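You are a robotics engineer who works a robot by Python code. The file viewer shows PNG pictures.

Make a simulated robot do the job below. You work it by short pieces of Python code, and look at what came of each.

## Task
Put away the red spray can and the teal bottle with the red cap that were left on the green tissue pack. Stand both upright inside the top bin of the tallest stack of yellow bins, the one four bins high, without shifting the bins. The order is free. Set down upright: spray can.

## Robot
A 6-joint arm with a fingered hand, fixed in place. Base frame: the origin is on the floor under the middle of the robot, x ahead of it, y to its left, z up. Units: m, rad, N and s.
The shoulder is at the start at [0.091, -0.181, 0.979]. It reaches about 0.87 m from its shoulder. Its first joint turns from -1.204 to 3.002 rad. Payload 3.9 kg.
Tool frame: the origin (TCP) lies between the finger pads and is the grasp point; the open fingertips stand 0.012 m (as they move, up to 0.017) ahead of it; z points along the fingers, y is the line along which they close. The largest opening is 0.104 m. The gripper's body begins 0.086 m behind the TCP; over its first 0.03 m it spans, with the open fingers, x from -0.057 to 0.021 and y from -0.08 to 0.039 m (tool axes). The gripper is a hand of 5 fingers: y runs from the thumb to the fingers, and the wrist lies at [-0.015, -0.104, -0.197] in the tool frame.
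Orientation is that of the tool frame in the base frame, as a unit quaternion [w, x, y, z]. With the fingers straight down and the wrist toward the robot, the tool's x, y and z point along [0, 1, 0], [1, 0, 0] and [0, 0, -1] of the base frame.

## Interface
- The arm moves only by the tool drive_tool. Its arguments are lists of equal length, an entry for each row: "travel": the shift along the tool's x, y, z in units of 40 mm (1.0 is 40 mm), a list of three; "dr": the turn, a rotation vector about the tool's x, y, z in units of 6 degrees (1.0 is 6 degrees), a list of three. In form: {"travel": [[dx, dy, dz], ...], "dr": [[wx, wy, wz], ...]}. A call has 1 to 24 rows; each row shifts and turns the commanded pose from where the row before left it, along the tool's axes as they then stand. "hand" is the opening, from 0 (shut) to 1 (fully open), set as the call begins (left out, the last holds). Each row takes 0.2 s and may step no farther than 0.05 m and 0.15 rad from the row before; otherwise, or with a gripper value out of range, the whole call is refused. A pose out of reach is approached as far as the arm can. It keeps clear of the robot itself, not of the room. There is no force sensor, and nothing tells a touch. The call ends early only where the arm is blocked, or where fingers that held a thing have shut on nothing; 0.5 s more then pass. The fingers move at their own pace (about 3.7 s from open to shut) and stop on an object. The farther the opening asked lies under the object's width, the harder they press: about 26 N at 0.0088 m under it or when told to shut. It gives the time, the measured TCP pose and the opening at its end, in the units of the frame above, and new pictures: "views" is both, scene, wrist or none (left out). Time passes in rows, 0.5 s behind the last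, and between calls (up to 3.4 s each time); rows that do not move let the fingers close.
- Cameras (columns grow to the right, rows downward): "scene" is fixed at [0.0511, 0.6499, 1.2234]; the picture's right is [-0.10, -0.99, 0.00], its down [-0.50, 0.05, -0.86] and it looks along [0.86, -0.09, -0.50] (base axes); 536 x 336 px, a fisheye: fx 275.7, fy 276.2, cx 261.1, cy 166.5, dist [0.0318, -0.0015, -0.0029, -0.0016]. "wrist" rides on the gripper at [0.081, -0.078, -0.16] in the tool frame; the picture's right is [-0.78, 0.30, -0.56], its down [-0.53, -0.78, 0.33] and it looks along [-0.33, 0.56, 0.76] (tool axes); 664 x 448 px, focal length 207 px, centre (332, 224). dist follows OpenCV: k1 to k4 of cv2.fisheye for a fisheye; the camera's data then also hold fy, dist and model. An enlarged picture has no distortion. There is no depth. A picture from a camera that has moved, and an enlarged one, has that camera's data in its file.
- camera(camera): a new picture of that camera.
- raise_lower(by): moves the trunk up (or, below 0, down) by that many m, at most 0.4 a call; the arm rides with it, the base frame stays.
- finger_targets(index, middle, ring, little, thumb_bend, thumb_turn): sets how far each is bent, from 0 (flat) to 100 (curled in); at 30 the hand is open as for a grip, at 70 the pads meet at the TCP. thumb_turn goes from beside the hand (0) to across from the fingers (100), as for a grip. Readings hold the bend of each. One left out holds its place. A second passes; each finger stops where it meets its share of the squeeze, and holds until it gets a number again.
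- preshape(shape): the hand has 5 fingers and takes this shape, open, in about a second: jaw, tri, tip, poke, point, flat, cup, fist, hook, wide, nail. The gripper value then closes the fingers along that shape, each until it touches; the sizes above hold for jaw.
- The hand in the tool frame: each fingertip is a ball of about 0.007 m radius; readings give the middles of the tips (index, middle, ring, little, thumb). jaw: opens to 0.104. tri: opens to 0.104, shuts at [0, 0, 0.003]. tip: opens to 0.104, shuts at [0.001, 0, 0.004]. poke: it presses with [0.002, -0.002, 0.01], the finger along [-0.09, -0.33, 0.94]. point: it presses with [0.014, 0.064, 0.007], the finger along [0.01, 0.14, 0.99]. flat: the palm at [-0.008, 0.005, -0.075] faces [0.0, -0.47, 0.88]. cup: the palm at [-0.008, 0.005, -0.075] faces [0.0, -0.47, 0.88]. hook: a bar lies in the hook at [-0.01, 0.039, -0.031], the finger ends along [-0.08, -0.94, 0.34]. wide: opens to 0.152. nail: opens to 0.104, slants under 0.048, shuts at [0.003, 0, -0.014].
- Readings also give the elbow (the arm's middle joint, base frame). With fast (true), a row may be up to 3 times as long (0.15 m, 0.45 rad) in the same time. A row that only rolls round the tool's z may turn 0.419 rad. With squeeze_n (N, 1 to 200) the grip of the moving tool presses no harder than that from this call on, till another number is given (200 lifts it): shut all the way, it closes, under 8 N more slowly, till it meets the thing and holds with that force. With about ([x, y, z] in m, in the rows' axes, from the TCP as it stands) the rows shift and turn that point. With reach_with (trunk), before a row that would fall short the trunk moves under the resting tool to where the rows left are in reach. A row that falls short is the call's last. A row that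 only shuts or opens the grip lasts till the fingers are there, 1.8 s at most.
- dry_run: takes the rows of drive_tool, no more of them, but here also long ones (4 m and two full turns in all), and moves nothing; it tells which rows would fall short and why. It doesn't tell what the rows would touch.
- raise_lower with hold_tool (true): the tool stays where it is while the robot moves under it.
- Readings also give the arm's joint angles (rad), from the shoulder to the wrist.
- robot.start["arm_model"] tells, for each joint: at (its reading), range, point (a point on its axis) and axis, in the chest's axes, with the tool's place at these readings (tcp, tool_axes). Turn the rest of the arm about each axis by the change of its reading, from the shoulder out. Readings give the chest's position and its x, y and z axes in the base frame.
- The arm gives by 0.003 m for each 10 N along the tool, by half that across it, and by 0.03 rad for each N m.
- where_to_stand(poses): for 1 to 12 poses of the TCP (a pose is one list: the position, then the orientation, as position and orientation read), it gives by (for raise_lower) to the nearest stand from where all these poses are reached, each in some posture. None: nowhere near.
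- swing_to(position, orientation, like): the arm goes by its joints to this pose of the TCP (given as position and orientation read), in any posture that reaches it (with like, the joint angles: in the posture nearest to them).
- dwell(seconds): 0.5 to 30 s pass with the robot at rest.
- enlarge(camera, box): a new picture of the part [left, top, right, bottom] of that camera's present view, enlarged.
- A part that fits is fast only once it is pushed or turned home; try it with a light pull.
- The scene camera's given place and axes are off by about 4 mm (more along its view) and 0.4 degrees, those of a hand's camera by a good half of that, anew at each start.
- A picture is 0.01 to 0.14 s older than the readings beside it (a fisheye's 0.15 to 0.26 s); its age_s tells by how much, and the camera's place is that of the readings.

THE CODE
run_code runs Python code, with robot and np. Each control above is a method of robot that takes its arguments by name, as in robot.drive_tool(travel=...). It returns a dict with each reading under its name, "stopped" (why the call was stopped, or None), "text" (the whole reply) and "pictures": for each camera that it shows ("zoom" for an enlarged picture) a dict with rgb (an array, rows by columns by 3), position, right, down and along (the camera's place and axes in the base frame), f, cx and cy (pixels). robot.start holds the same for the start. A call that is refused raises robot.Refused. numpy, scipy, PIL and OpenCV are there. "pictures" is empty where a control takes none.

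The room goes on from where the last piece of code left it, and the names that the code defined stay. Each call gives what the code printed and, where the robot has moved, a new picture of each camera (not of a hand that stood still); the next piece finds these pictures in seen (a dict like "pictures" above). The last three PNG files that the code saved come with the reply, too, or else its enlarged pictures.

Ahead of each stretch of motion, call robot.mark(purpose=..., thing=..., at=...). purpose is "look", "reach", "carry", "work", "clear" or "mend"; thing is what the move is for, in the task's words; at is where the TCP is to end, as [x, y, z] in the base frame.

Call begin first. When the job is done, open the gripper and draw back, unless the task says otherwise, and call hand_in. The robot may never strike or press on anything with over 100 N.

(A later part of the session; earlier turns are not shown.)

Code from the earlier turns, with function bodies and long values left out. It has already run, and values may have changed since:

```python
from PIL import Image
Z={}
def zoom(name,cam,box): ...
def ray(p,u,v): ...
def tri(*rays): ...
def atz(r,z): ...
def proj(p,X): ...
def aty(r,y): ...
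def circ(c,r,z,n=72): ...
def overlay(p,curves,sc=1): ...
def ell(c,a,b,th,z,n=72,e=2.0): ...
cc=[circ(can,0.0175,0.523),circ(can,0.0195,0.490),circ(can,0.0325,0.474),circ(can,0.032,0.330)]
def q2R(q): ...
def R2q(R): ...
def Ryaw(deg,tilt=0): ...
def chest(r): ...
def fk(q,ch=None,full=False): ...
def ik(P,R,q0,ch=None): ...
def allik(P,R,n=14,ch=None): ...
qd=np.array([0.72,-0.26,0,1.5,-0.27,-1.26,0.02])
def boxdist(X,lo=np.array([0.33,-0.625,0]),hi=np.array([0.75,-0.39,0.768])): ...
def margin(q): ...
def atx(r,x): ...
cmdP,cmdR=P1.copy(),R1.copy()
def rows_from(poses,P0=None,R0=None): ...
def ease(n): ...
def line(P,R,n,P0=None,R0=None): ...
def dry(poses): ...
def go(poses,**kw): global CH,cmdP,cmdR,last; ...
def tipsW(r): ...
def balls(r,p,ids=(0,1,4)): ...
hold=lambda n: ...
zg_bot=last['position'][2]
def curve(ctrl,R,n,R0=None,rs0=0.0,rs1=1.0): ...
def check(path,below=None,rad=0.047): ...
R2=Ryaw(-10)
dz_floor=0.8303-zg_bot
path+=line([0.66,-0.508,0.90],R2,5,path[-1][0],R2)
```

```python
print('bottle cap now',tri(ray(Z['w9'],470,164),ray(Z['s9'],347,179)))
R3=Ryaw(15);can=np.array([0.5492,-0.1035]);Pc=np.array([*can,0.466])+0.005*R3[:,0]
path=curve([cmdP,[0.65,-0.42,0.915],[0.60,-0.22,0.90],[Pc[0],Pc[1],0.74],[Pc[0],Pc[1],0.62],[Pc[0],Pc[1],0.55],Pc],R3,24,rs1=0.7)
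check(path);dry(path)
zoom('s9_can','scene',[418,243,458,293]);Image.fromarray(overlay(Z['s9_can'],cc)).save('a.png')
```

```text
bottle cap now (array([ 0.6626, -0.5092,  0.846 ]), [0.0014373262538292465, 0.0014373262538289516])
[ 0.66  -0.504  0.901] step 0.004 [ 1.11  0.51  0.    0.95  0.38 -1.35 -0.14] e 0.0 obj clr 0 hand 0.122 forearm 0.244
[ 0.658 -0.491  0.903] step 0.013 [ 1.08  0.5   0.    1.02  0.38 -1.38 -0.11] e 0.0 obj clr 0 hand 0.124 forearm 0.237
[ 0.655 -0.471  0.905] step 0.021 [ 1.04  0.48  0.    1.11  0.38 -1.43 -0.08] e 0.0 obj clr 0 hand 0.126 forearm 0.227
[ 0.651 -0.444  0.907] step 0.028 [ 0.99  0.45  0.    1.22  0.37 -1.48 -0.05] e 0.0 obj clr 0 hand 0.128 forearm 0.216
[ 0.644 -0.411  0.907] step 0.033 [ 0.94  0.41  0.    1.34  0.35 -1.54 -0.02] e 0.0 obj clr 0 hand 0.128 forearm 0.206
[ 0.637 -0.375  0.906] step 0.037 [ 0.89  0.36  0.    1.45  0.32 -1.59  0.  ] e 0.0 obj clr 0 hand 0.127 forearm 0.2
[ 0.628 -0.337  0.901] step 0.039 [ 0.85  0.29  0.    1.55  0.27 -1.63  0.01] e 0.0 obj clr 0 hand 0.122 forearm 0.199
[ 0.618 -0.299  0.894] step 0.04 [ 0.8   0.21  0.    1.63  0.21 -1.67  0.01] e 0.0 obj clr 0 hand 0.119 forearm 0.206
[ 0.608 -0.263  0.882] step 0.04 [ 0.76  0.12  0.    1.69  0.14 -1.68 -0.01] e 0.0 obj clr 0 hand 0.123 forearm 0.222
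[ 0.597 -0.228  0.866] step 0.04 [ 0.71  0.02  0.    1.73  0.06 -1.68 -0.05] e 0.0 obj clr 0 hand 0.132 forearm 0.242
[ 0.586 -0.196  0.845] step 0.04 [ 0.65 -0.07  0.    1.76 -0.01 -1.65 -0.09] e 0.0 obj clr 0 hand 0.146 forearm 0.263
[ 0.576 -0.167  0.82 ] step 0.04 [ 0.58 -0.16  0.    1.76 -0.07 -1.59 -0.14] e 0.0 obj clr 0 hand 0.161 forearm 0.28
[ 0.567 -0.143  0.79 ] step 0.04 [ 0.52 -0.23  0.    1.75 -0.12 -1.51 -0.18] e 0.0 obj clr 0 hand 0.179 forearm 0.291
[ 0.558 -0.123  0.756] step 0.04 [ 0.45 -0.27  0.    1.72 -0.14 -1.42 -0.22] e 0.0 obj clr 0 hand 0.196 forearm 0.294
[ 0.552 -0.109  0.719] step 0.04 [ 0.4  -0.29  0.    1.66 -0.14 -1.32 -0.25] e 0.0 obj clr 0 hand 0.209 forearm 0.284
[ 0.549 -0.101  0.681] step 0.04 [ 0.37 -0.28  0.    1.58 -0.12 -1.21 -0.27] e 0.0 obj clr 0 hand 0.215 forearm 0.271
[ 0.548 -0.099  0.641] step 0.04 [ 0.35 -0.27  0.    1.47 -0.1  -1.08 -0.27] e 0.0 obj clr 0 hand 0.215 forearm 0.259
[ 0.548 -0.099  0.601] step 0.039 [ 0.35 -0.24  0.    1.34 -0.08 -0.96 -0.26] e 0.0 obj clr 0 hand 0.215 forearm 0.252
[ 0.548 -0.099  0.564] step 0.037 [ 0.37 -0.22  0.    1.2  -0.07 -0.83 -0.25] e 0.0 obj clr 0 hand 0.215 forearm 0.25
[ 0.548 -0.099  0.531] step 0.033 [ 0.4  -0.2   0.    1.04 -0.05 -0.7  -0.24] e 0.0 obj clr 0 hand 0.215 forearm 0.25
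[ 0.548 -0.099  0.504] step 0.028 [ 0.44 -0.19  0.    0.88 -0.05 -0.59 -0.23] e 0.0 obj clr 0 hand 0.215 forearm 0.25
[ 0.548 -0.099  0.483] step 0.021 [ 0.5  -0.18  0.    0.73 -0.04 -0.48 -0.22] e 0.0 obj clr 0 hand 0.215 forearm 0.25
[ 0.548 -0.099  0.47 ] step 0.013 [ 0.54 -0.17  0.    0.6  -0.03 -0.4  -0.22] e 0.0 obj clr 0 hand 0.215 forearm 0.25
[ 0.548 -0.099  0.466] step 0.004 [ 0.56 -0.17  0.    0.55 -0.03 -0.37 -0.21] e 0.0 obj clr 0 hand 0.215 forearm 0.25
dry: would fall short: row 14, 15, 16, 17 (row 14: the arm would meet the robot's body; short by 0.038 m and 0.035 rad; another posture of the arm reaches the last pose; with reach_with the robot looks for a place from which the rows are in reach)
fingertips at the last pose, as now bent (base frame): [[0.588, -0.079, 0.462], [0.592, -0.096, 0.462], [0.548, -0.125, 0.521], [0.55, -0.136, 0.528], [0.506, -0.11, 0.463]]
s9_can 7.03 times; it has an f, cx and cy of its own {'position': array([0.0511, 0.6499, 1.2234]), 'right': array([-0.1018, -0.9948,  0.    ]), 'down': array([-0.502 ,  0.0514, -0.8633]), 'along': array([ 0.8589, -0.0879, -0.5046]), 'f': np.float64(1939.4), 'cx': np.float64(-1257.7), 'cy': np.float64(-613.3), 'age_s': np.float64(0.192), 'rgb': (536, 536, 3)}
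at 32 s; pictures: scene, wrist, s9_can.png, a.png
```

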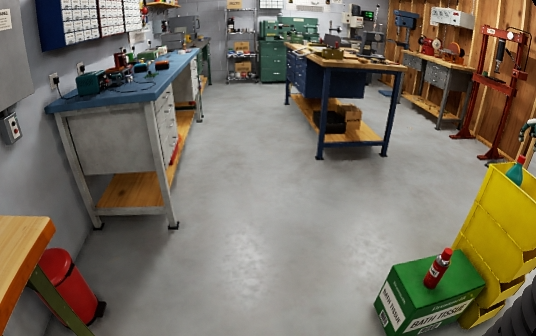

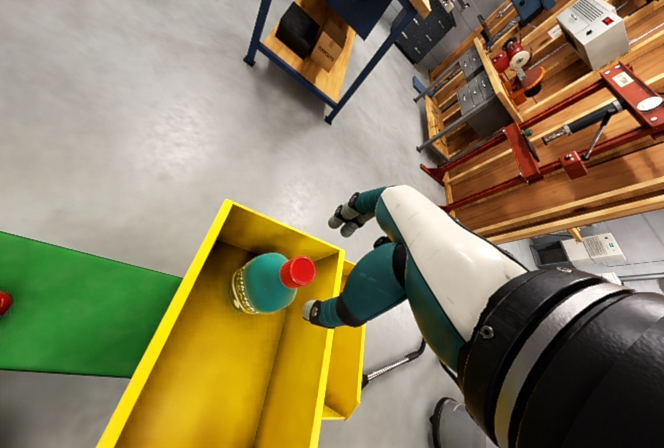

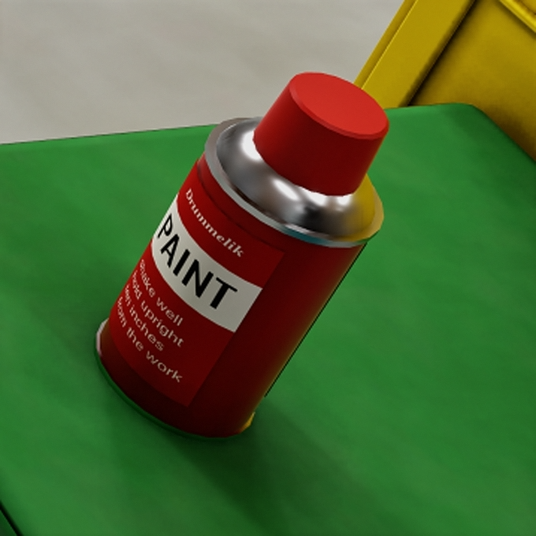

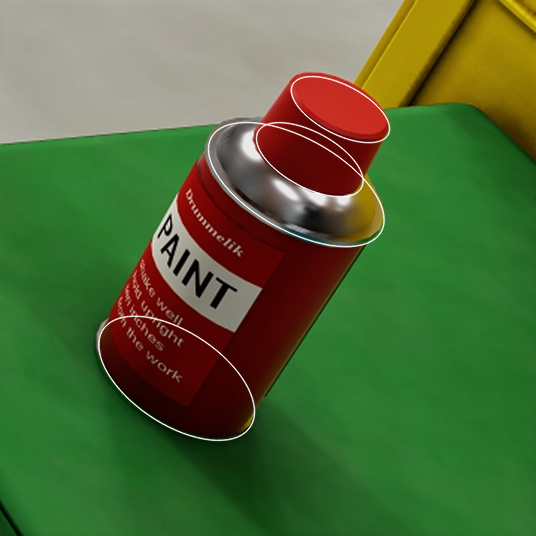

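```python
R3=Ryaw(25);Pc=np.array([*can,0.466])+0.005*R3[:,0]
Pa=Pc+[0,0,0.09]
path=curve([cmdP,[0.65,-0.42,0.915],[0.62,-0.24,0.89],[0.585,-0.16,0.72],[Pc[0]+0.004,Pc[1]-0.006,0.60],Pa],R3,19,rs1=0.75)
check(path);dry(path+line(Pc,R3,5,Pa,R3))
```

```text
[ 0.659 -0.502  0.901] step 0.006 [ 1.11  0.51  0.    0.96  0.39 -1.35 -0.14] e 0.0 obj clr 0 hand 0.122 forearm 0.244
[ 0.657 -0.486  0.903] step 0.017 [ 1.07  0.5   0.    1.04  0.39 -1.39 -0.12] e 0.0 obj clr 0 hand 0.124 forearm 0.235
[ 0.654 -0.46   0.905] step 0.026 [ 1.02  0.47  0.    1.15  0.39 -1.45 -0.09] e 0.0 obj clr 0 hand 0.126 forearm 0.223
[ 0.649 -0.426  0.906] step 0.034 [ 0.97  0.44  0.    1.27  0.39 -1.5  -0.07] e 0.0 obj clr 0 hand 0.127 forearm 0.212
[ 0.643 -0.387  0.904] step 0.039 [ 0.92  0.39  0.    1.38  0.37 -1.56 -0.06] e 0.0 obj clr 0 hand 0.125 forearm 0.203
[ 0.637 -0.347  0.897] step 0.041 [ 0.87  0.32  0.    1.48  0.34 -1.6  -0.06] e 0.0 obj clr 0 hand 0.118 forearm 0.2
[ 0.629 -0.308  0.885] step 0.041 [ 0.83  0.24  0.    1.55  0.3  -1.62 -0.08] e 0.0 obj clr 0 hand 0.108 forearm 0.202
[ 0.622 -0.271  0.868] step 0.041 [ 0.78  0.17  0.    1.6   0.26 -1.62 -0.11] e 0.0 obj clr 0 hand 0.102 forearm 0.212
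[ 0.613 -0.239  0.843] step 0.041 [ 0.72  0.09  0.    1.63  0.21 -1.6  -0.16] e 0.0 obj clr 0 hand 0.103 forearm 0.222
[ 0.605 -0.212  0.813] step 0.041 [ 0.66  0.03  0.    1.64  0.18 -1.55 -0.21] e 0.0 obj clr 0 hand 0.11 forearm 0.231
[ 0.597 -0.19   0.779] step 0.041 [ 0.59 -0.02  0.    1.62  0.17 -1.48 -0.27] e 0.0 obj clr 0 hand 0.124 forearm 0.235
[ 0.588 -0.171  0.743] step 0.042 [ 0.54 -0.06  0.    1.59  0.17 -1.41 -0.34] e 0.0 obj clr 0 hand 0.14 forearm 0.234
[ 0.579 -0.154  0.706] step 0.042 [ 0.49 -0.09  0.    1.54  0.17 -1.33 -0.41] e 0.0 obj clr 0 hand 0.155 forearm 0.225
[ 0.57  -0.137  0.669] step 0.041 [ 0.45 -0.12  0.    1.49  0.15 -1.23 -0.44] e 0.0 obj clr 0 hand 0.168 forearm 0.219
[ 0.561 -0.122  0.634] step 0.039 [ 0.41 -0.15  0.    1.41  0.12 -1.12 -0.46] e 0.0 obj clr 0 hand 0.181 forearm 0.219
[ 0.554 -0.111  0.603] step 0.034 [ 0.39 -0.17  0.    1.33  0.11 -1.02 -0.47] e 0.0 obj clr 0 hand 0.193 forearm 0.224
[ 0.55  -0.103  0.578] step 0.026 [ 0.39 -0.18  0.    1.25  0.11 -0.94 -0.48] e 0.0 obj clr 0 hand 0.2 forearm 0.229
[ 0.548 -0.1    0.562] step 0.017 [ 0.39 -0.18  0.    1.2   0.11 -0.89 -0.48] e 0.0 obj clr 0 hand 0.204 forearm 0.233
[ 0.547 -0.099  0.556] step 0.006 [ 0.4  -0.18  0.    1.17  0.11 -0.87 -0.49] e 0.0 obj clr 0 hand 0.205 forearm 0.233
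dry: would fall short: row 17 (row 17: the arm would meet the robot's body; short by 0.015 m and 0.0 rad; another posture of the arm reaches the last pose; with reach_with the robot looks for a place from which the rows are in reach)
fingertips at the last pose, as now bent (base frame): [[0.583, -0.072, 0.462], [0.589, -0.088, 0.462], [0.551, -0.125, 0.521], [0.555, -0.135, 0.528], [0.507, -0.118, 0.463]]
at 32 s; pictures: scene, wrist
```

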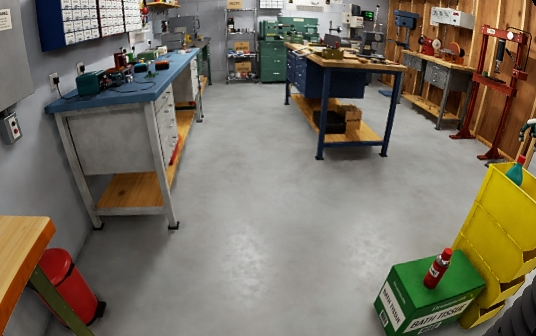

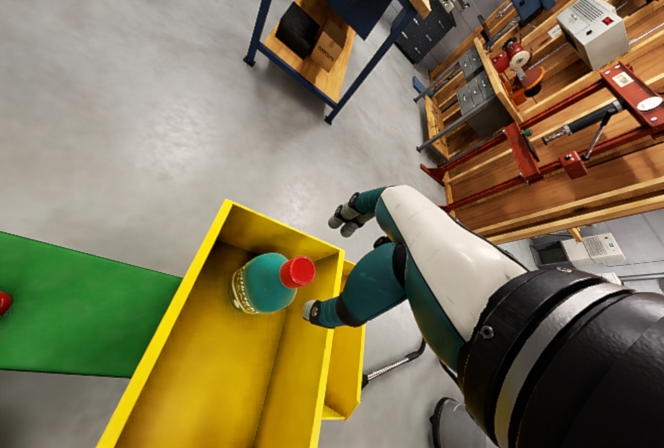

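```python
R3=Ryaw(40);Pc=np.array([*can,0.466])+0.005*R3[:,0]
Pa=Pc+[0,0,0.09]
path=curve([cmdP,[0.65,-0.42,0.915],[0.62,-0.23,0.89],[0.585,-0.15,0.72],[Pc[0]+0.004,Pc[1]-0.004,0.60],Pa],R3,19,rs1=0.85)
check(path+line(Pc,R3,5,Pa,R3));dry(path+line(Pc,R3,5,Pa,R3))
R4=Ryaw(-5);Ph=np.array([0.512,-0.503,0.935]);Pp=np.array([0.512,-0.503,0.721])
carry=curve([Pc,Pc+[0,0,0.12],[0.585,-0.16,0.76],[0.585,-0.26,0.96],[0.535,-0.42,0.965],Ph],R4,24,R0=R3,rs0=0.2)
down=line(Pp,R4,10,Ph,R4)
print();check(carry+down,0.138,0.033)
dry(path[1::3]+[(Pc,R3)]+carry[1:18])
dry(path[1::3]+carry[8::2]+down)
```

```text
[ 0.659 -0.502  0.901] step 0.006 [ 1.11  0.51  0.    0.96  0.39 -1.35 -0.14] e 0.0 obj clr 0 hand 0.122 forearm 0.244
[ 0.657 -0.486  0.903] step 0.017 [ 1.07  0.5   0.    1.04  0.4  -1.39 -0.13] e 0.0 obj clr 0 hand 0.124 forearm 0.235
[ 0.654 -0.459  0.905] step 0.027 [ 1.03  0.48  0.    1.15  0.41 -1.45 -0.11] e 0.0 obj clr 0 hand 0.126 forearm 0.224
[ 0.649 -0.425  0.906] step 0.034 [ 0.98  0.44  0.    1.27  0.41 -1.5  -0.1 ] e 0.0 obj clr 0 hand 0.127 forearm 0.213
[ 0.644 -0.386  0.904] step 0.04 [ 0.93  0.39  0.    1.38  0.4  -1.56 -0.1 ] e 0.0 obj clr 0 hand 0.125 forearm 0.204
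[ 0.637 -0.346  0.897] step 0.042 [ 0.88  0.33  0.    1.47  0.39 -1.6  -0.11] e 0.0 obj clr 0 hand 0.118 forearm 0.2
[ 0.63  -0.306  0.886] step 0.042 [ 0.84  0.26  0.    1.54  0.36 -1.63 -0.14] e 0.0 obj clr 0 hand 0.109 forearm 0.202
[ 0.623 -0.268  0.87 ] step 0.042 [ 0.79  0.18  0.    1.59  0.32 -1.63 -0.18] e 0.0 obj clr 0 hand 0.104 forearm 0.21
[ 0.615 -0.234  0.847] step 0.042 [ 0.74  0.11  0.    1.62  0.29 -1.62 -0.23] e 0.0 obj clr 0 hand 0.105 forearm 0.22
[ 0.606 -0.206  0.817] step 0.042 [ 0.68  0.04  0.    1.63  0.27 -1.58 -0.3 ] e 0.0 obj clr 0 hand 0.112 forearm 0.229
[ 0.598 -0.183  0.783] step 0.042 [ 0.62 -0.    0.    1.61  0.26 -1.52 -0.38] e 0.0 obj clr 0 hand 0.126 forearm 0.232
[ 0.589 -0.164  0.747] step 0.042 [ 0.57 -0.04  0.    1.58  0.27 -1.45 -0.46] e 0.0 obj clr 0 hand 0.142 forearm 0.231
[ 0.58  -0.148  0.709] step 0.042 [ 0.52 -0.06  0.    1.52  0.28 -1.38 -0.55] e 0.0 obj clr 0 hand 0.156 forearm 0.221
[ 0.57  -0.133  0.672] step 0.042 [ 0.49 -0.08  0.    1.46  0.3  -1.31 -0.64] e 0.0 obj clr 0 hand 0.165 forearm 0.209
[ 0.561 -0.119  0.636] step 0.04 [ 0.47 -0.1   0.    1.38  0.32 -1.23 -0.72] e 0.0 obj clr 0 hand 0.175 forearm 0.203
[ 0.554 -0.109  0.604] step 0.034 [ 0.45 -0.12  0.    1.3   0.31 -1.14 -0.75] e 0.0 obj clr 0 hand 0.185 forearm 0.205
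[ 0.549 -0.103  0.578] step 0.027 [ 0.44 -0.12  0.    1.22  0.32 -1.06 -0.78] e 0.0 obj clr 0 hand 0.191 forearm 0.209
[ 0.547 -0.1    0.562] step 0.017 [ 0.45 -0.12  0.    1.16  0.33 -1.   -0.8 ] e 0.0 obj clr 0 hand 0.194 forearm 0.211
[ 0.546 -0.1    0.556] step 0.006 [ 0.45 -0.12  0.    1.14  0.33 -0.99 -0.8 ] e 0.0 obj clr 0 hand 0.194 forearm 0.212
[ 0.546 -0.1    0.547] step 0.009 [ 0.46 -0.12  0.    1.1   0.34 -0.96 -0.82] e 0.0 obj clr 0 hand 0.194 forearm 0.212
[ 0.546 -0.1    0.525] step 0.022 [ 0.49 -0.11  0.    0.98  0.38 -0.87 -0.86] e 0.0 obj clr 0 hand 0.194 forearm 0.212
[ 0.546 -0.1    0.497] step 0.028 [ 0.55 -0.1   0.    0.8   0.44 -0.76 -0.93] e 0.0 obj clr 0 hand 0.194 forearm 0.212
[ 0.546 -0.1    0.475] step 0.023 [ 0.64 -0.09  0.    0.57  0.53 -0.64 -1.03] e 0.0 obj clr 0 hand 0.194 forearm 0.212
[ 0.546 -0.1    0.466] step 0.009 [ 0.73 -0.08  0.    0.38  0.62 -0.56 -1.13] e 0.0 obj clr 0 hand 0.194 forearm 0.212
dry: every row is in reach
fingertips at the last pose, as now bent (base frame): [[0.574, -0.065, 0.462], [0.584, -0.078, 0.462], [0.557, -0.124, 0.521], [0.563, -0.133, 0.528], [0.512, -0.128, 0.463]]

[ 0.546 -0.1    0.47 ] step 0.604 [ 0.68 -0.09  0.    0.5   0.56 -0.61 -1.06] e 0.0 obj clr 0.257 hand 0.194 forearm 0.212
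[ 0.546 -0.1    0.483] step 0.013 [ 0.6  -0.1   0.    0.67  0.48 -0.69 -0.98] e 0.0 obj clr 0.257 hand 0.194 forearm 0.212
[ 0.547 -0.101  0.504] step 0.021 [ 0.54 -0.1   0.    0.84  0.42 -0.79 -0.91] e 0.0 obj clr 0.256 hand 0.193 forearm 0.211
[ 0.548 -0.103  0.531] step 0.028 [ 0.49 -0.11  0.    1.01  0.37 -0.9  -0.85] e 0.0 obj clr 0.254 hand 0.191 forearm 0.209
[ 0.55  -0.107  0.564] step 0.033 [ 0.46 -0.11  0.    1.16  0.34 -1.01 -0.8 ] e 0.0 obj clr 0.25 hand 0.187 forearm 0.205
[ 0.554 -0.113  0.601] step 0.037 [ 0.45 -0.1   0.    1.29  0.33 -1.13 -0.76] e 0.0 obj clr 0.244 hand 0.181 forearm 0.2
[ 0.559 -0.123  0.639] step 0.039 [ 0.45 -0.1   0.    1.41  0.3  -1.23 -0.69] e 0.0 obj clr 0.235 hand 0.172 forearm 0.203
[ 0.564 -0.134  0.676] step 0.04 [ 0.47 -0.09  0.    1.5   0.28 -1.32 -0.6 ] e 0.0 obj clr 0.223 hand 0.165 forearm 0.212
[ 0.57  -0.147  0.714] step 0.04 [ 0.49 -0.07  0.    1.58  0.26 -1.4  -0.52] e 0.0 obj clr 0.21 hand 0.158 forearm 0.226
[ 0.575 -0.162  0.75 ] step 0.04 [ 0.53 -0.05  0.    1.65  0.25 -1.48 -0.45] e 0.0 obj clr 0.195 hand 0.144 forearm 0.233
[ 0.579 -0.178  0.787] step 0.04 [ 0.57 -0.02  0.    1.7   0.25 -1.56 -0.38] e 0.0 obj clr 0.179 hand 0.131 forearm 0.235
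[ 0.582 -0.195  0.823] step 0.04 [ 0.62  0.02  0.    1.74  0.26 -1.64 -0.31] e 0.0 obj clr 0.162 hand 0.123 forearm 0.232
[ 0.582 -0.215  0.857] step 0.04 [ 0.67  0.07  0.    1.78  0.29 -1.72 -0.24] e 0.0 obj clr 0.142 hand 0.125 forearm 0.226
[ 0.58  -0.239  0.889] step 0.04 [ 0.72  0.14  0.    1.81  0.33 -1.78 -0.17] e 0.0 obj clr 0.118 hand 0.134 forearm 0.214
[ 0.576 -0.267  0.917] step 0.04 [ 0.76  0.23  0.    1.84  0.39 -1.83 -0.1 ] e 0.0 obj clr 0.091 hand 0.146 forearm 0.199
[ 0.569 -0.301  0.937] step 0.04 [ 0.77  0.35  0.    1.86  0.48 -1.85 -0.02] e 0.0 obj clr 0.064 hand 0.159 forearm 0.187
[ 0.559 -0.337  0.95 ] step 0.04 [ 0.76  0.48  0.    1.87  0.59 -1.83  0.05] e 0.0 obj clr 0.048 hand 0.171 forearm 0.186
[ 0.549 -0.375  0.955] step 0.039 [ 0.73  0.62  0.    1.88  0.69 -1.78  0.12] e 0.0 obj clr 0.049 hand 0.176 forearm 0.201
[ 0.538 -0.41   0.955] step 0.037 [ 0.68  0.76  0.    1.87  0.79 -1.69  0.17] e 0.0 obj clr 0.049 hand 0.176 forearm 0.228
[ 0.529 -0.442  0.951] step 0.033 [ 0.61  0.88  0.    1.85  0.87 -1.6   0.21] e 0.0 obj clr 0.045 hand 0.172 forearm 0.258
[ 0.522 -0.468  0.946] step 0.028 [ 0.55  0.98  0.    1.82  0.93 -1.51  0.24] e 0.0 obj clr 0.04 hand 0.167 forearm 0.28
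[ 0.516 -0.487  0.94 ] step 0.021 [ 0.5   1.05  0.    1.8   0.97 -1.43  0.26] e 0.0 obj clr 0.034 hand 0.161 forearm 0.295
[ 0.513 -0.499  0.936] step 0.013 [ 0.46  1.09  0.    1.78  1.   -1.39  0.27] e 0.0 obj clr 0.03 hand 0.157 forearm 0.302
[ 0.512 -0.503  0.935] step 0.004 [ 0.45  1.11  0.    1.78  1.01 -1.37  0.27] e 0.0 obj clr 0.029 hand 0.156 forearm 0.305
[ 0.512 -0.503  0.93 ] step 0.005 [ 0.44  1.1   0.    1.78  1.   -1.36  0.27] e 0.0 obj clr 0.024 hand 0.151 forearm 0.303
[ 0.512 -0.503  0.915] step 0.015 [ 0.41  1.1   0.    1.77  0.99 -1.32  0.27] e 0.0 obj clr 0.009 hand 0.136 forearm 0.295
[ 0.512 -0.503  0.891] step 0.024 [ 0.36  1.07  0.    1.76  0.96 -1.28  0.26] e 0.0 obj clr 0.0 hand 0.112 forearm 0.281
[ 0.512 -0.503  0.861] step 0.03 [ 0.32  1.03  0.    1.74  0.92 -1.23  0.24] e 0.0 obj clr 0.0 hand 0.082 forearm 0.261
[ 0.512 -0.503  0.828] step 0.033 [ 0.29  0.97  0.    1.7   0.87 -1.19  0.2 ] e 0.0 obj clr 0.0 hand 0.049 forearm 0.235
[ 0.512 -0.503  0.795] step 0.033 [ 0.28  0.91  0.    1.65  0.82 -1.14  0.16] e 0.0 obj clr 0.0 hand 0.016 forearm 0.209
[ 0.512 -0.503  0.765] step 0.03 [ 0.27  0.85  0.    1.59  0.78 -1.1   0.12] e 0.0 obj clr 0.0 hand 0.0 forearm 0.184
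[ 0.512 -0.503  0.741] step 0.024 [ 0.27  0.8   0.    1.54  0.75 -1.06  0.08] e 0.0 obj clr 0.0 hand 0.0 forearm 0.164
[ 0.512 -0.503  0.726] step 0.015 [ 0.27  0.77  0.    1.51  0.74 -1.04  0.05] e 0.0 obj clr 0.0 hand 0.0 forearm 0.152
[ 0.512 -0.503  0.721] step 0.005 [ 0.27  0.76  0.    1.5   0.73 -1.03  0.04] e 0.0 obj clr 0.0 hand 0.0 forearm 0.147
dry: every row is in reach
fingertips at the last pose, as now bent (base frame): [[0.592, -0.362, 0.951], [0.592, -0.379, 0.951], [0.544, -0.4, 1.01], [0.544, -0.411, 1.017], [0.505, -0.379, 0.952]]
dry: every row is in reach
fingertips at the last pose, as now bent (base frame): [[0.557, -0.498, 0.717], [0.554, -0.515, 0.717], [0.503, -0.527, 0.776], [0.501, -0.538, 0.783], [0.468, -0.499, 0.718]]
at 32 s; pictures: scene, wrist
```

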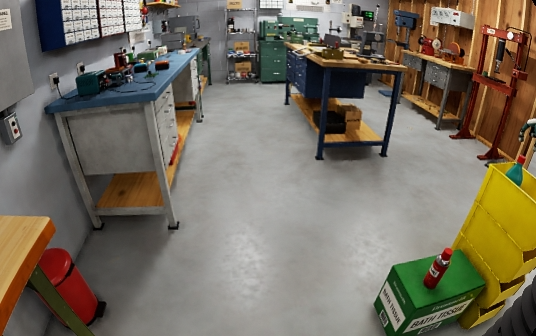

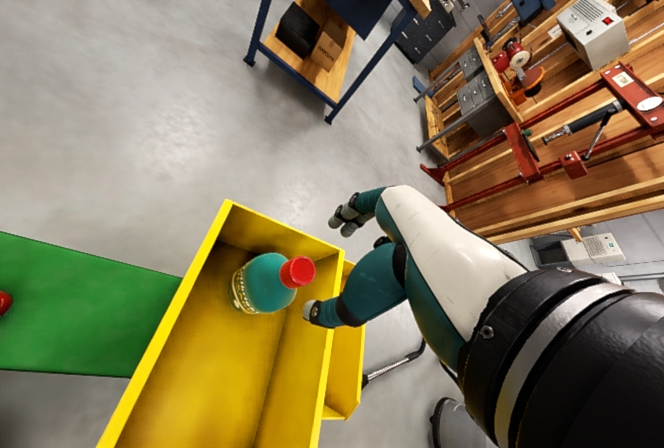

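```python
robot.mark(purpose='reach',thing='red spray can',at=Pc.tolist())
r=go(path,hand=1.0)
if r['stopped'] is None:
    r=robot.preshape(shape='jaw');print(r['text']);last=r
zoom('w10','wrist',[240,190,380,350]);zoom('s10','scene',[418,205,478,293])
cc=[circ(can,0.0175,0.523),circ(can,0.0195,0.490),circ(can,0.0325,0.474),circ(can,0.032,0.330)]
Image.fromarray(overlay(Z['w10'],cc,2)).save('a.png')
```

```text
t: 37.0
position: [0.5464, -0.0995, 0.5568]
orientation: [-0.001, 0.424, 0.906, -0.002]
finger_gap: 0.097
shape: tri
bend: [31.0, 30.0, 95.0, 96.0, 34.0, 98.0]
fingertips: [[0.009, 0.0579, 0.0029], [-0.0075, 0.0591, 0.0039], [-0.0254, -0.0063, -0.0545], [-0.0357, -0.0082, -0.0618], [0.0004, -0.0587, 0.002]]
joint angles: [0.45, -0.126, 0.0, 1.147, 0.323, -0.991, -0.794]
elbow: [0.1747, -0.1398, 0.8385]
joints allow a turn about the tool's z of: [0.175, -0.698]
trunk travel left (down, up): [-0.247, 0.21]
chest position: [0.0019, -0.0028, 1.1425]
chest axes: [[0.993, 0.0002, -0.1178], [0.0, 1.0, 0.0016], [0.1178, -0.0016, 0.993]] 
stopped None cmd [ 0.546  -0.0997  0.556 ] err [0.0004 0.0002 0.0008]
t: 38.0
position: [0.5465, -0.0995, 0.5569]
orientation: [-0.001, 0.424, 0.906, -0.002]
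finger_gap: 0.0992
shape: jaw
bend: [30.0, 30.0, 35.0, 42.0, 34.0, 97.0]
fingertips: [[0.0059, 0.0591, 0.0028], [-0.0111, 0.0588, 0.0035], [-0.0268, 0.0516, 0.0029], [-0.043, 0.0474, -0.0147], [0.0004, -0.0587, 0.002]]
joint angles: [0.45, -0.126, 0.0, 1.147, 0.323, -0.991, -0.794]
elbow: [0.1758, -0.1404, 0.837]
trunk travel left (down, up): [-0.247, 0.21]
chest position: [0.002, -0.0028, 1.1425]
chest axes: [[0.993, 0.0002, -0.1178], [0.0, 1.0, 0.0016], [0.1178, -0.0016, 0.993]]
w10 2.80 times; it has an f, cx and cy of its own {'position': array([ 0.4375, -0.0874,  0.7162]), 'right': array([ 0.7251, -0.4061,  0.5561]), 'down': array([-0.2553, -0.9086, -0.3305]), 'along': array([ 0.6395,  0.0976, -0.7625]), 'f': np.float64(580.6), 'cx': np.float64(393.6), 'cy': np.float64(95.2), 'age_s': np.float64(0.034), 'rgb': (448, 664, 3)}
s10 4.17 times; it has an f, cx and cy of its own {'position': array([0.0511, 0.6499, 1.2234]), 'right': array([-0.1018, -0.9948,  0.    ]), 'down': array([-0.502 ,  0.0514, -0.8633]), 'along': array([ 0.8589, -0.0879, -0.5046]), 'f': np.float64(1149.4), 'cx': np.float64(-712.0), 'cy': np.float64(-179.2), 'age_s': np.float64(0.203), 'rgb': (536, 536, 3)}
at 38 s; pictures: scene, wrist, w10.png, s10.png, a.png
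```

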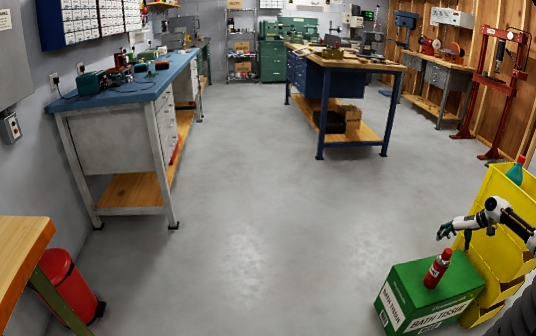

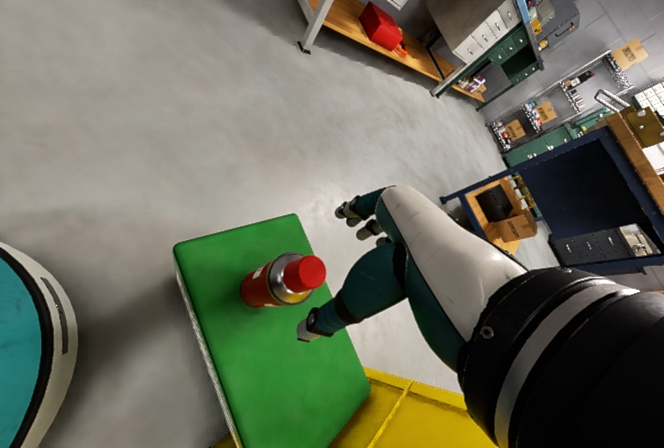

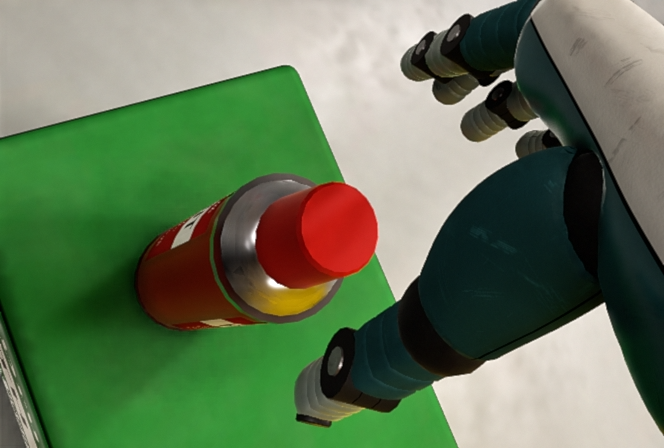

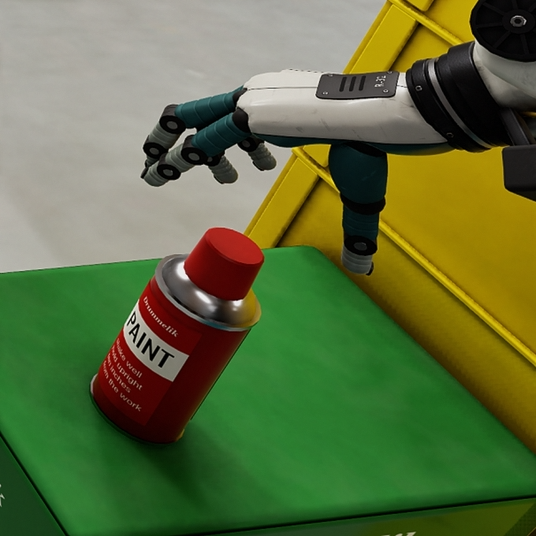

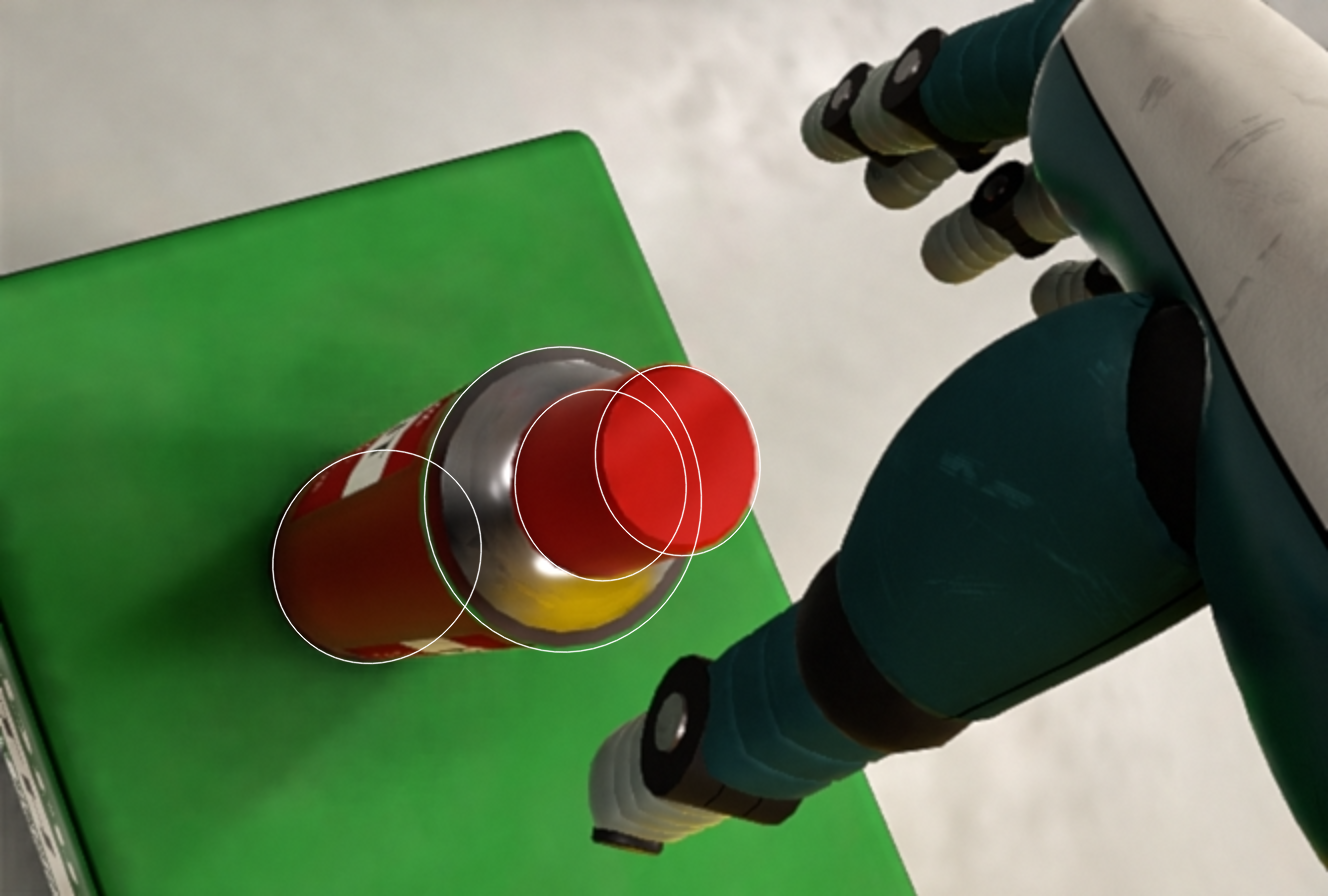

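```python
Pc2=Pc+[0,0,-0.0005]
r=go(line(Pc2,R3,7))
err=np.array(r['position'])-Pc2
if r['stopped'] is None and np.abs(err).max()<0.003:
    r=go(hold(1),hand=0.0)
zoom('w11','wrist',[265,180,395,320]);zoom('s11','scene',[418,220,478,293])
```

```text
t: 40.0
position: [0.5451, -0.0998, 0.4667]
orientation: [-0.001, 0.424, 0.906, -0.002]
finger_gap: 0.0987
shape: jaw
bend: [30.0, 30.0, 30.0, 30.0, 34.0, 97.0]
fingertips: [[0.0059, 0.0591, 0.0028], [-0.0111, 0.0588, 0.0035], [-0.0276, 0.0587, -0.0002], [-0.0427, 0.0575, -0.0185], [0.0004, -0.0587, 0.002]]
joint angles: [0.67, -0.089, 0.0, 0.499, 0.555, -0.602, -1.058]
elbow: [0.24, -0.1505, 0.8734]
joints allow a turn about the tool's z of: [0.349, 0.0]
trunk travel left (down, up): [-0.247, 0.21]
chest position: [0.0021, -0.0029, 1.1425]
chest axes: [[0.993, 0.0002, -0.1179], [0.0, 1.0, 0.0016], [0.1179, -0.0016, 0.993]] 
stopped None cmd [ 0.546  -0.0997  0.4655] err [-0.0009 -0.0001  0.0012]
t: 42.3
position: [0.5453, -0.1002, 0.4669]
orientation: [-0.001, 0.424, 0.906, -0.002]
finger_gap: 0.0518
shape: jaw
bend: [48.0, 48.0, 53.0, 54.0, 52.0, 100.0]
fingertips: [[0.0053, 0.0354, 0.0037], [-0.0124, 0.0359, 0.0041], [-0.0267, 0.0299, 0.0002], [-0.0423, 0.0307, -0.0121], [-0.0004, -0.0345, 0.0027]]
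joint angles: [0.67, -0.089, 0.0, 0.499, 0.555, -0.602, -1.058]
elbow: [0.24, -0.1505, 0.8734]
joints allow a turn about the tool's z of: [0.349, 0.0]
trunk travel left (down, up): [-0.247, 0.21]
chest position: [0.0022, -0.003, 1.1426]
chest axes: [[0.993, 0.0001, -0.118], [0.0001, 1.0, 0.0017], [0.118, -0.0017, 0.993]] 
stopped None cmd [ 0.546  -0.0997  0.4655] err [-0.0007 -0.0005  0.0014]
w11 3.20 times; it has an f, cx and cy of its own {'position': array([ 0.4344, -0.0891,  0.6268]), 'right': array([ 0.7259, -0.4062,  0.555 ]), 'down': array([-0.2561, -0.9085, -0.3299]), 'along': array([ 0.6383,  0.0973, -0.7636]), 'f': np.float64(663.5), 'cx': np.float64(338.4), 'cy': np.float64(140.8), 'age_s': np.float64(0.021), 'rgb': (448, 664, 3)}
s11 4.54 times; it has an f, cx and cy of its own {'position': array([0.0511, 0.6499, 1.2234]), 'right': array([-0.1018, -0.9948,  0.    ]), 'down': array([-0.502 ,  0.0514, -0.8633]), 'along': array([ 0.8589, -0.0879, -0.5046]), 'f': np.float64(1252.4), 'cx': np.float64(-802.5), 'cy': np.float64(-258.4), 'age_s': np.float64(0.19), 'rgb': (536, 536, 3)}
at 42 s; pictures: scene, wrist, w11.png, s11.png
```

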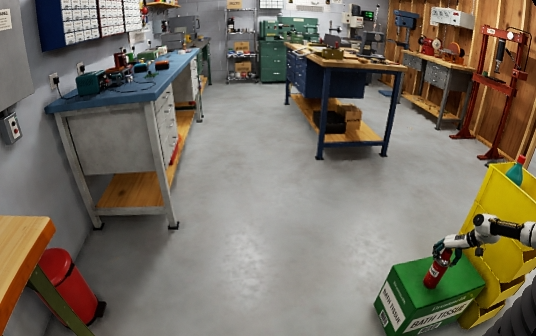

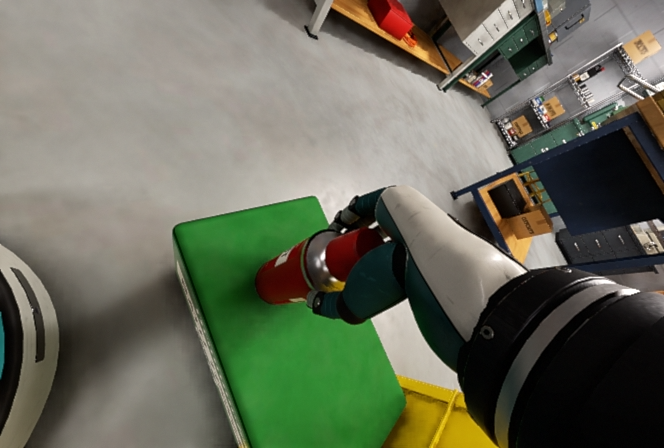

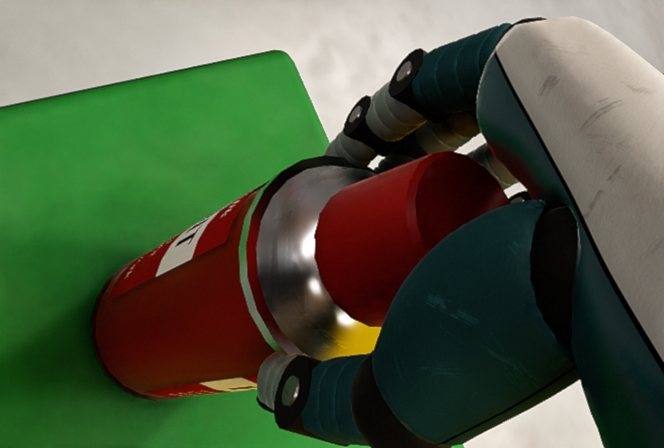

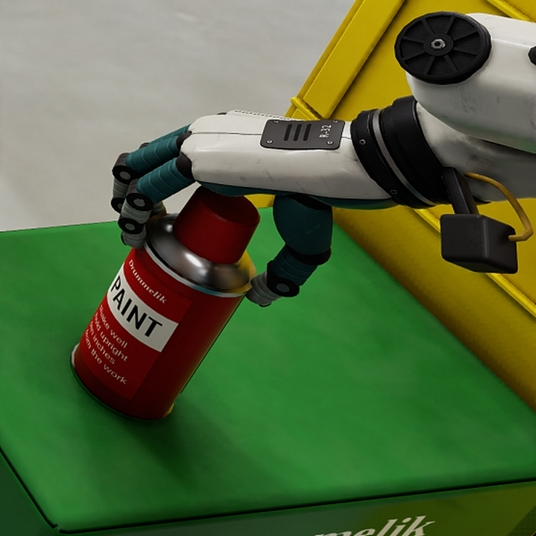

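```python
zg_can=last['position'][2];Pg_can=np.array(last['position']);Rg_can=q2R(last['orientation'])
cc_tool=[(c-Pg_can)@Rg_can for c in cc]
def cc_now(): return [np.array(last['position'])+c@q2R(last['orientation']).T for c in cc_tool]
A=np.hstack([overlay(Z['s11'],cc)[44:492],overlay(Z['w11'],cc)])
robot.mark(purpose='carry',thing='red spray can',at=[0.512,-0.503,0.722])
r=go(line(Pc2+[0,0,0.03],R3,4))
zoom('w12','wrist',[265,180,395,320]);zoom('s12','scene',[418,220,478,293])
B=np.hstack([overlay(Z['s12'],cc_now())[44:492],overlay(Z['w12'],cc_now())])
Image.fromarray(np.vstack([A,B])).save('a.png')
carry=curve([cmdP,Pc+[0,0,0.13],[0.585,-0.16,0.77],[0.585,-0.26,0.96],[0.535,-0.42,0.965],Ph],R4,24,rs0=0.18)
dry(carry)
```

```text
t: 43.6
position: [0.5449, -0.1006, 0.4965]
orientation: [-0.002, 0.424, 0.906, -0.001]
finger_gap: 0.0505
shape: jaw
bend: [48.0, 48.0, 55.0, 54.0, 52.0, 100.0]
fingertips: [[0.0069, 0.0355, 0.0042], [-0.0107, 0.0351, 0.0042], [-0.0286, 0.029, 0.0008], [-0.0424, 0.0302, -0.0125], [-0.0004, -0.0345, 0.0027]]
joint angles: [0.539, -0.105, 0.0, 0.819, 0.422, -0.768, -0.911]
elbow: [0.2047, -0.1471, 0.8501]
joints allow a turn about the tool's z of: [0.524, -0.349]
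trunk travel left (down, up): [-0.247, 0.21]
chest position: [0.0037, -0.0015, 1.1425]
chest axes: [[0.993, 0.0002, -0.1183], [0.0, 1.0, 0.0017], [0.1183, -0.0017, 0.993]] 
stopped None cmd [ 0.546  -0.0997  0.4955] err [-0.0011 -0.0009  0.001 ]
w12 3.20 times; it has an f, cx and cy of its own {'position': array([ 0.4356, -0.0877,  0.6559]), 'right': array([ 0.7258, -0.4075,  0.5542]), 'down': array([-0.2575, -0.908 , -0.3304]), 'along': array([ 0.6379,  0.0971, -0.764 ]), 'f': np.float64(663.5), 'cx': np.float64(338.4), 'cy': np.float64(140.8), 'age_s': np.float64(0.044), 'rgb': (448, 664, 3)}
s12 4.54 times; it has an f, cx and cy of its own {'position': array([0.0511, 0.6499, 1.2234]), 'right': array([-0.1018, -0.9948,  0.    ]), 'down': array([-0.502 ,  0.0514, -0.8633]), 'along': array([ 0.8589, -0.0879, -0.5046]), 'f': np.float64(1252.4), 'cx': np.float64(-802.5), 'cy': np.float64(-258.4), 'age_s': np.float64(0.179), 'rgb': (536, 536, 3)}
dry: every row is in reach
fingertips at the last pose, as now bent (base frame): [[0.548, -0.499, 0.931], [0.547, -0.517, 0.931], [0.538, -0.534, 0.935], [0.538, -0.548, 0.947], [0.477, -0.5, 0.932]]
at 44 s; pictures: scene, wrist, w12.png, s12.png, a.png
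```

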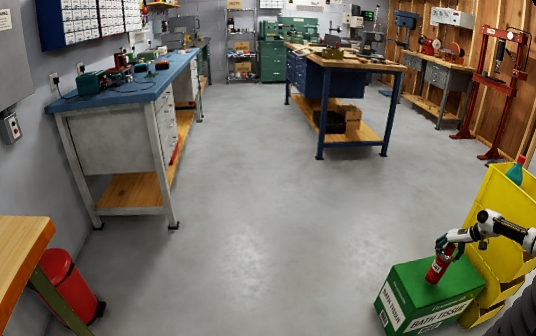

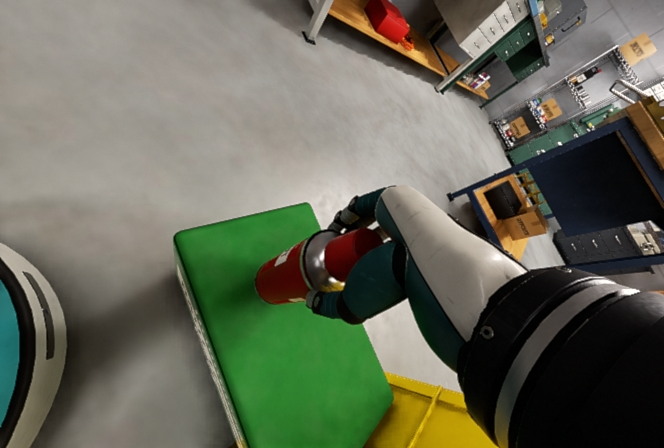

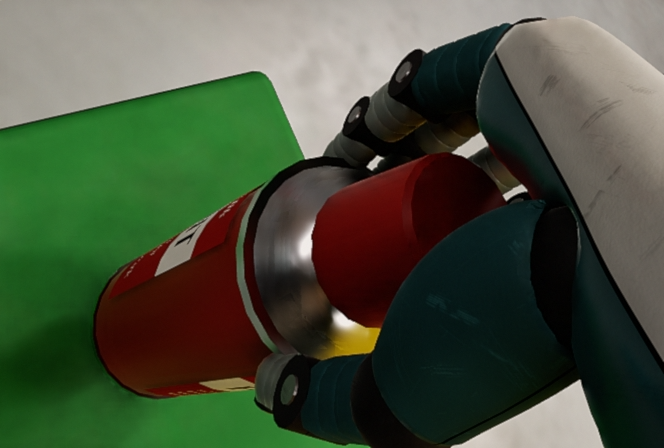

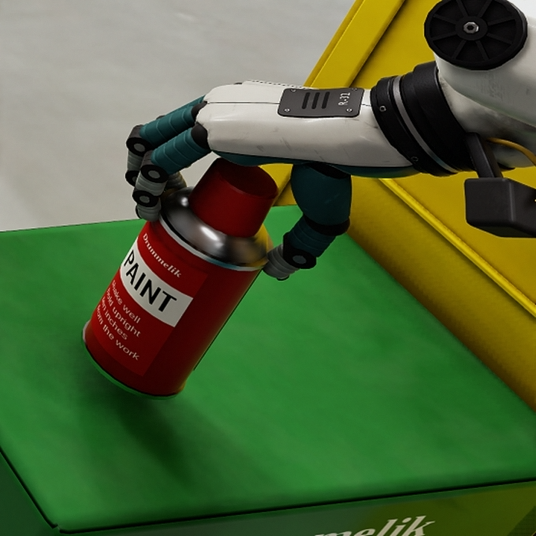

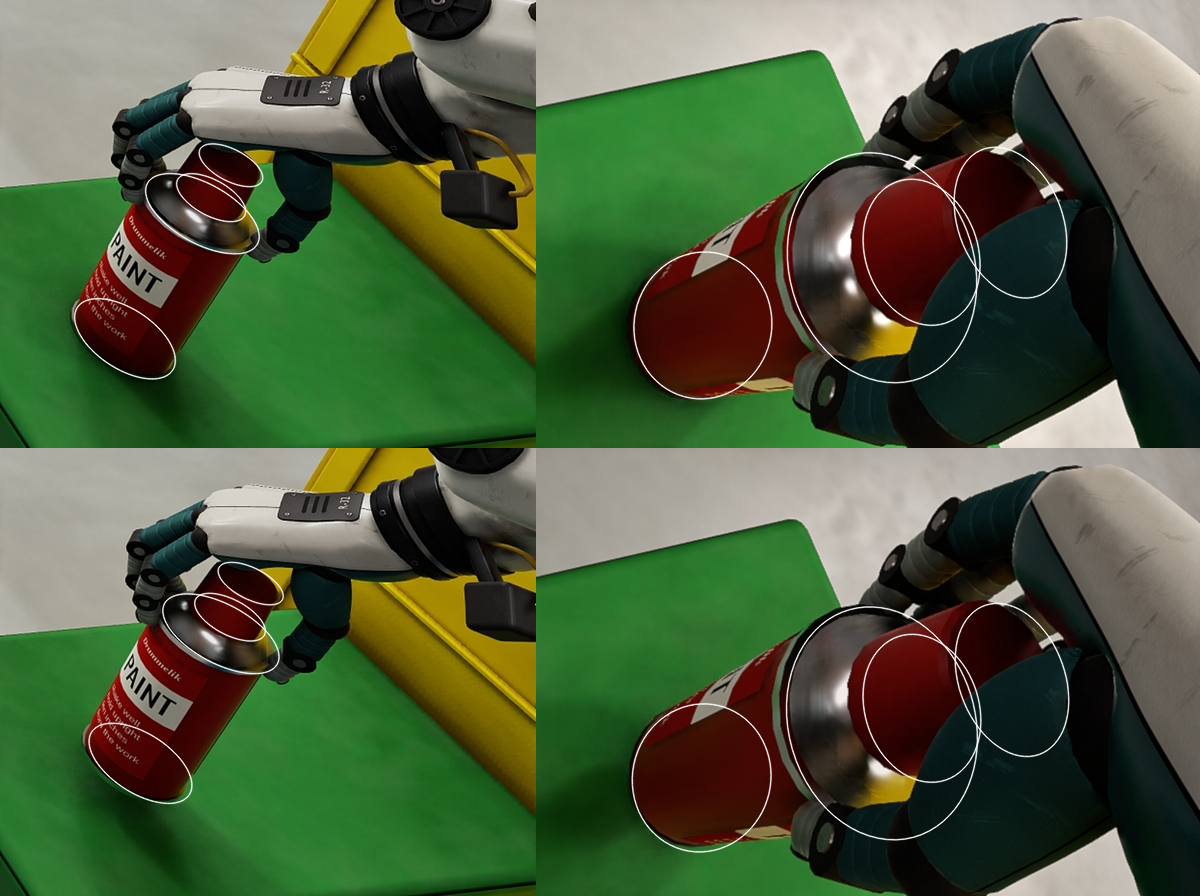

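```python
r=go(carry)
zoom('w13','wrist',[265,180,395,320]);zoom('s13','scene',[490,120,536,215])
Image.fromarray(np.hstack([overlay(Z['s13'],cc_now())[44:492],overlay(Z['w13'],cc_now())])).save('a.png')
```

```text
t: 49.5
position: [0.5128, -0.5028, 0.9352]
orientation: [-0.001, 0.735, 0.678, -0.002]
finger_gap: 0.0496
shape: jaw
bend: [48.0, 48.0, 54.0, 54.0, 55.0, 100.0]
fingertips: [[0.0059, 0.034, 0.0036], [-0.0107, 0.0351, 0.0042], [-0.0273, 0.0279, 0.0001], [-0.0424, 0.0302, -0.0125], [-0.0004, -0.0345, 0.0027]]
joint angles: [0.456, 1.11, 0.0, 1.794, 1.004, -1.386, 0.276]
elbow: [0.1196, -0.4782, 1.012]
joints allow a turn about the tool's z of: [1.396, -1.222]
trunk travel left (down, up): [-0.247, 0.21]
chest position: [0.0027, -0.0058, 1.1426]
chest axes: [[0.993, 0.0005, -0.1177], [0.0, 1.0, 0.0044], [0.1177, -0.0044, 0.993]] 
stopped None cmd [ 0.512 -0.503  0.935] err [0.0008 0.0002 0.0002]
w13 3.20 times; it has an f, cx and cy of its own {'position': array([ 0.4417, -0.4161,  1.0937]), 'right': array([ 0.2347, -0.7967,  0.5569]), 'down': array([-0.8196, -0.4702, -0.3274]), 'along': array([ 0.5227, -0.3797, -0.7633]), 'f': np.float64(663.5), 'cx': np.float64(338.4), 'cy': np.float64(140.8), 'age_s': np.float64(0.038), 'rgb': (448, 664, 3)}
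s13 3.78 times; it has an f, cx and cy of its own {'position': array([0.0511, 0.6499, 1.2234]), 'right': array([-0.1018, -0.9948,  0.    ]), 'down': array([-0.502 ,  0.0514, -0.8633]), 'along': array([ 0.8589, -0.0879, -0.5046]), 'f': np.float64(1042.0), 'cx': np.float64(-1061.9), 'cy': np.float64(261.8), 'age_s': np.float64(0.173), 'rgb': (536, 536, 3)}
at 49 s; pictures: scene, wrist, w13.png, s13.png, a.png
```

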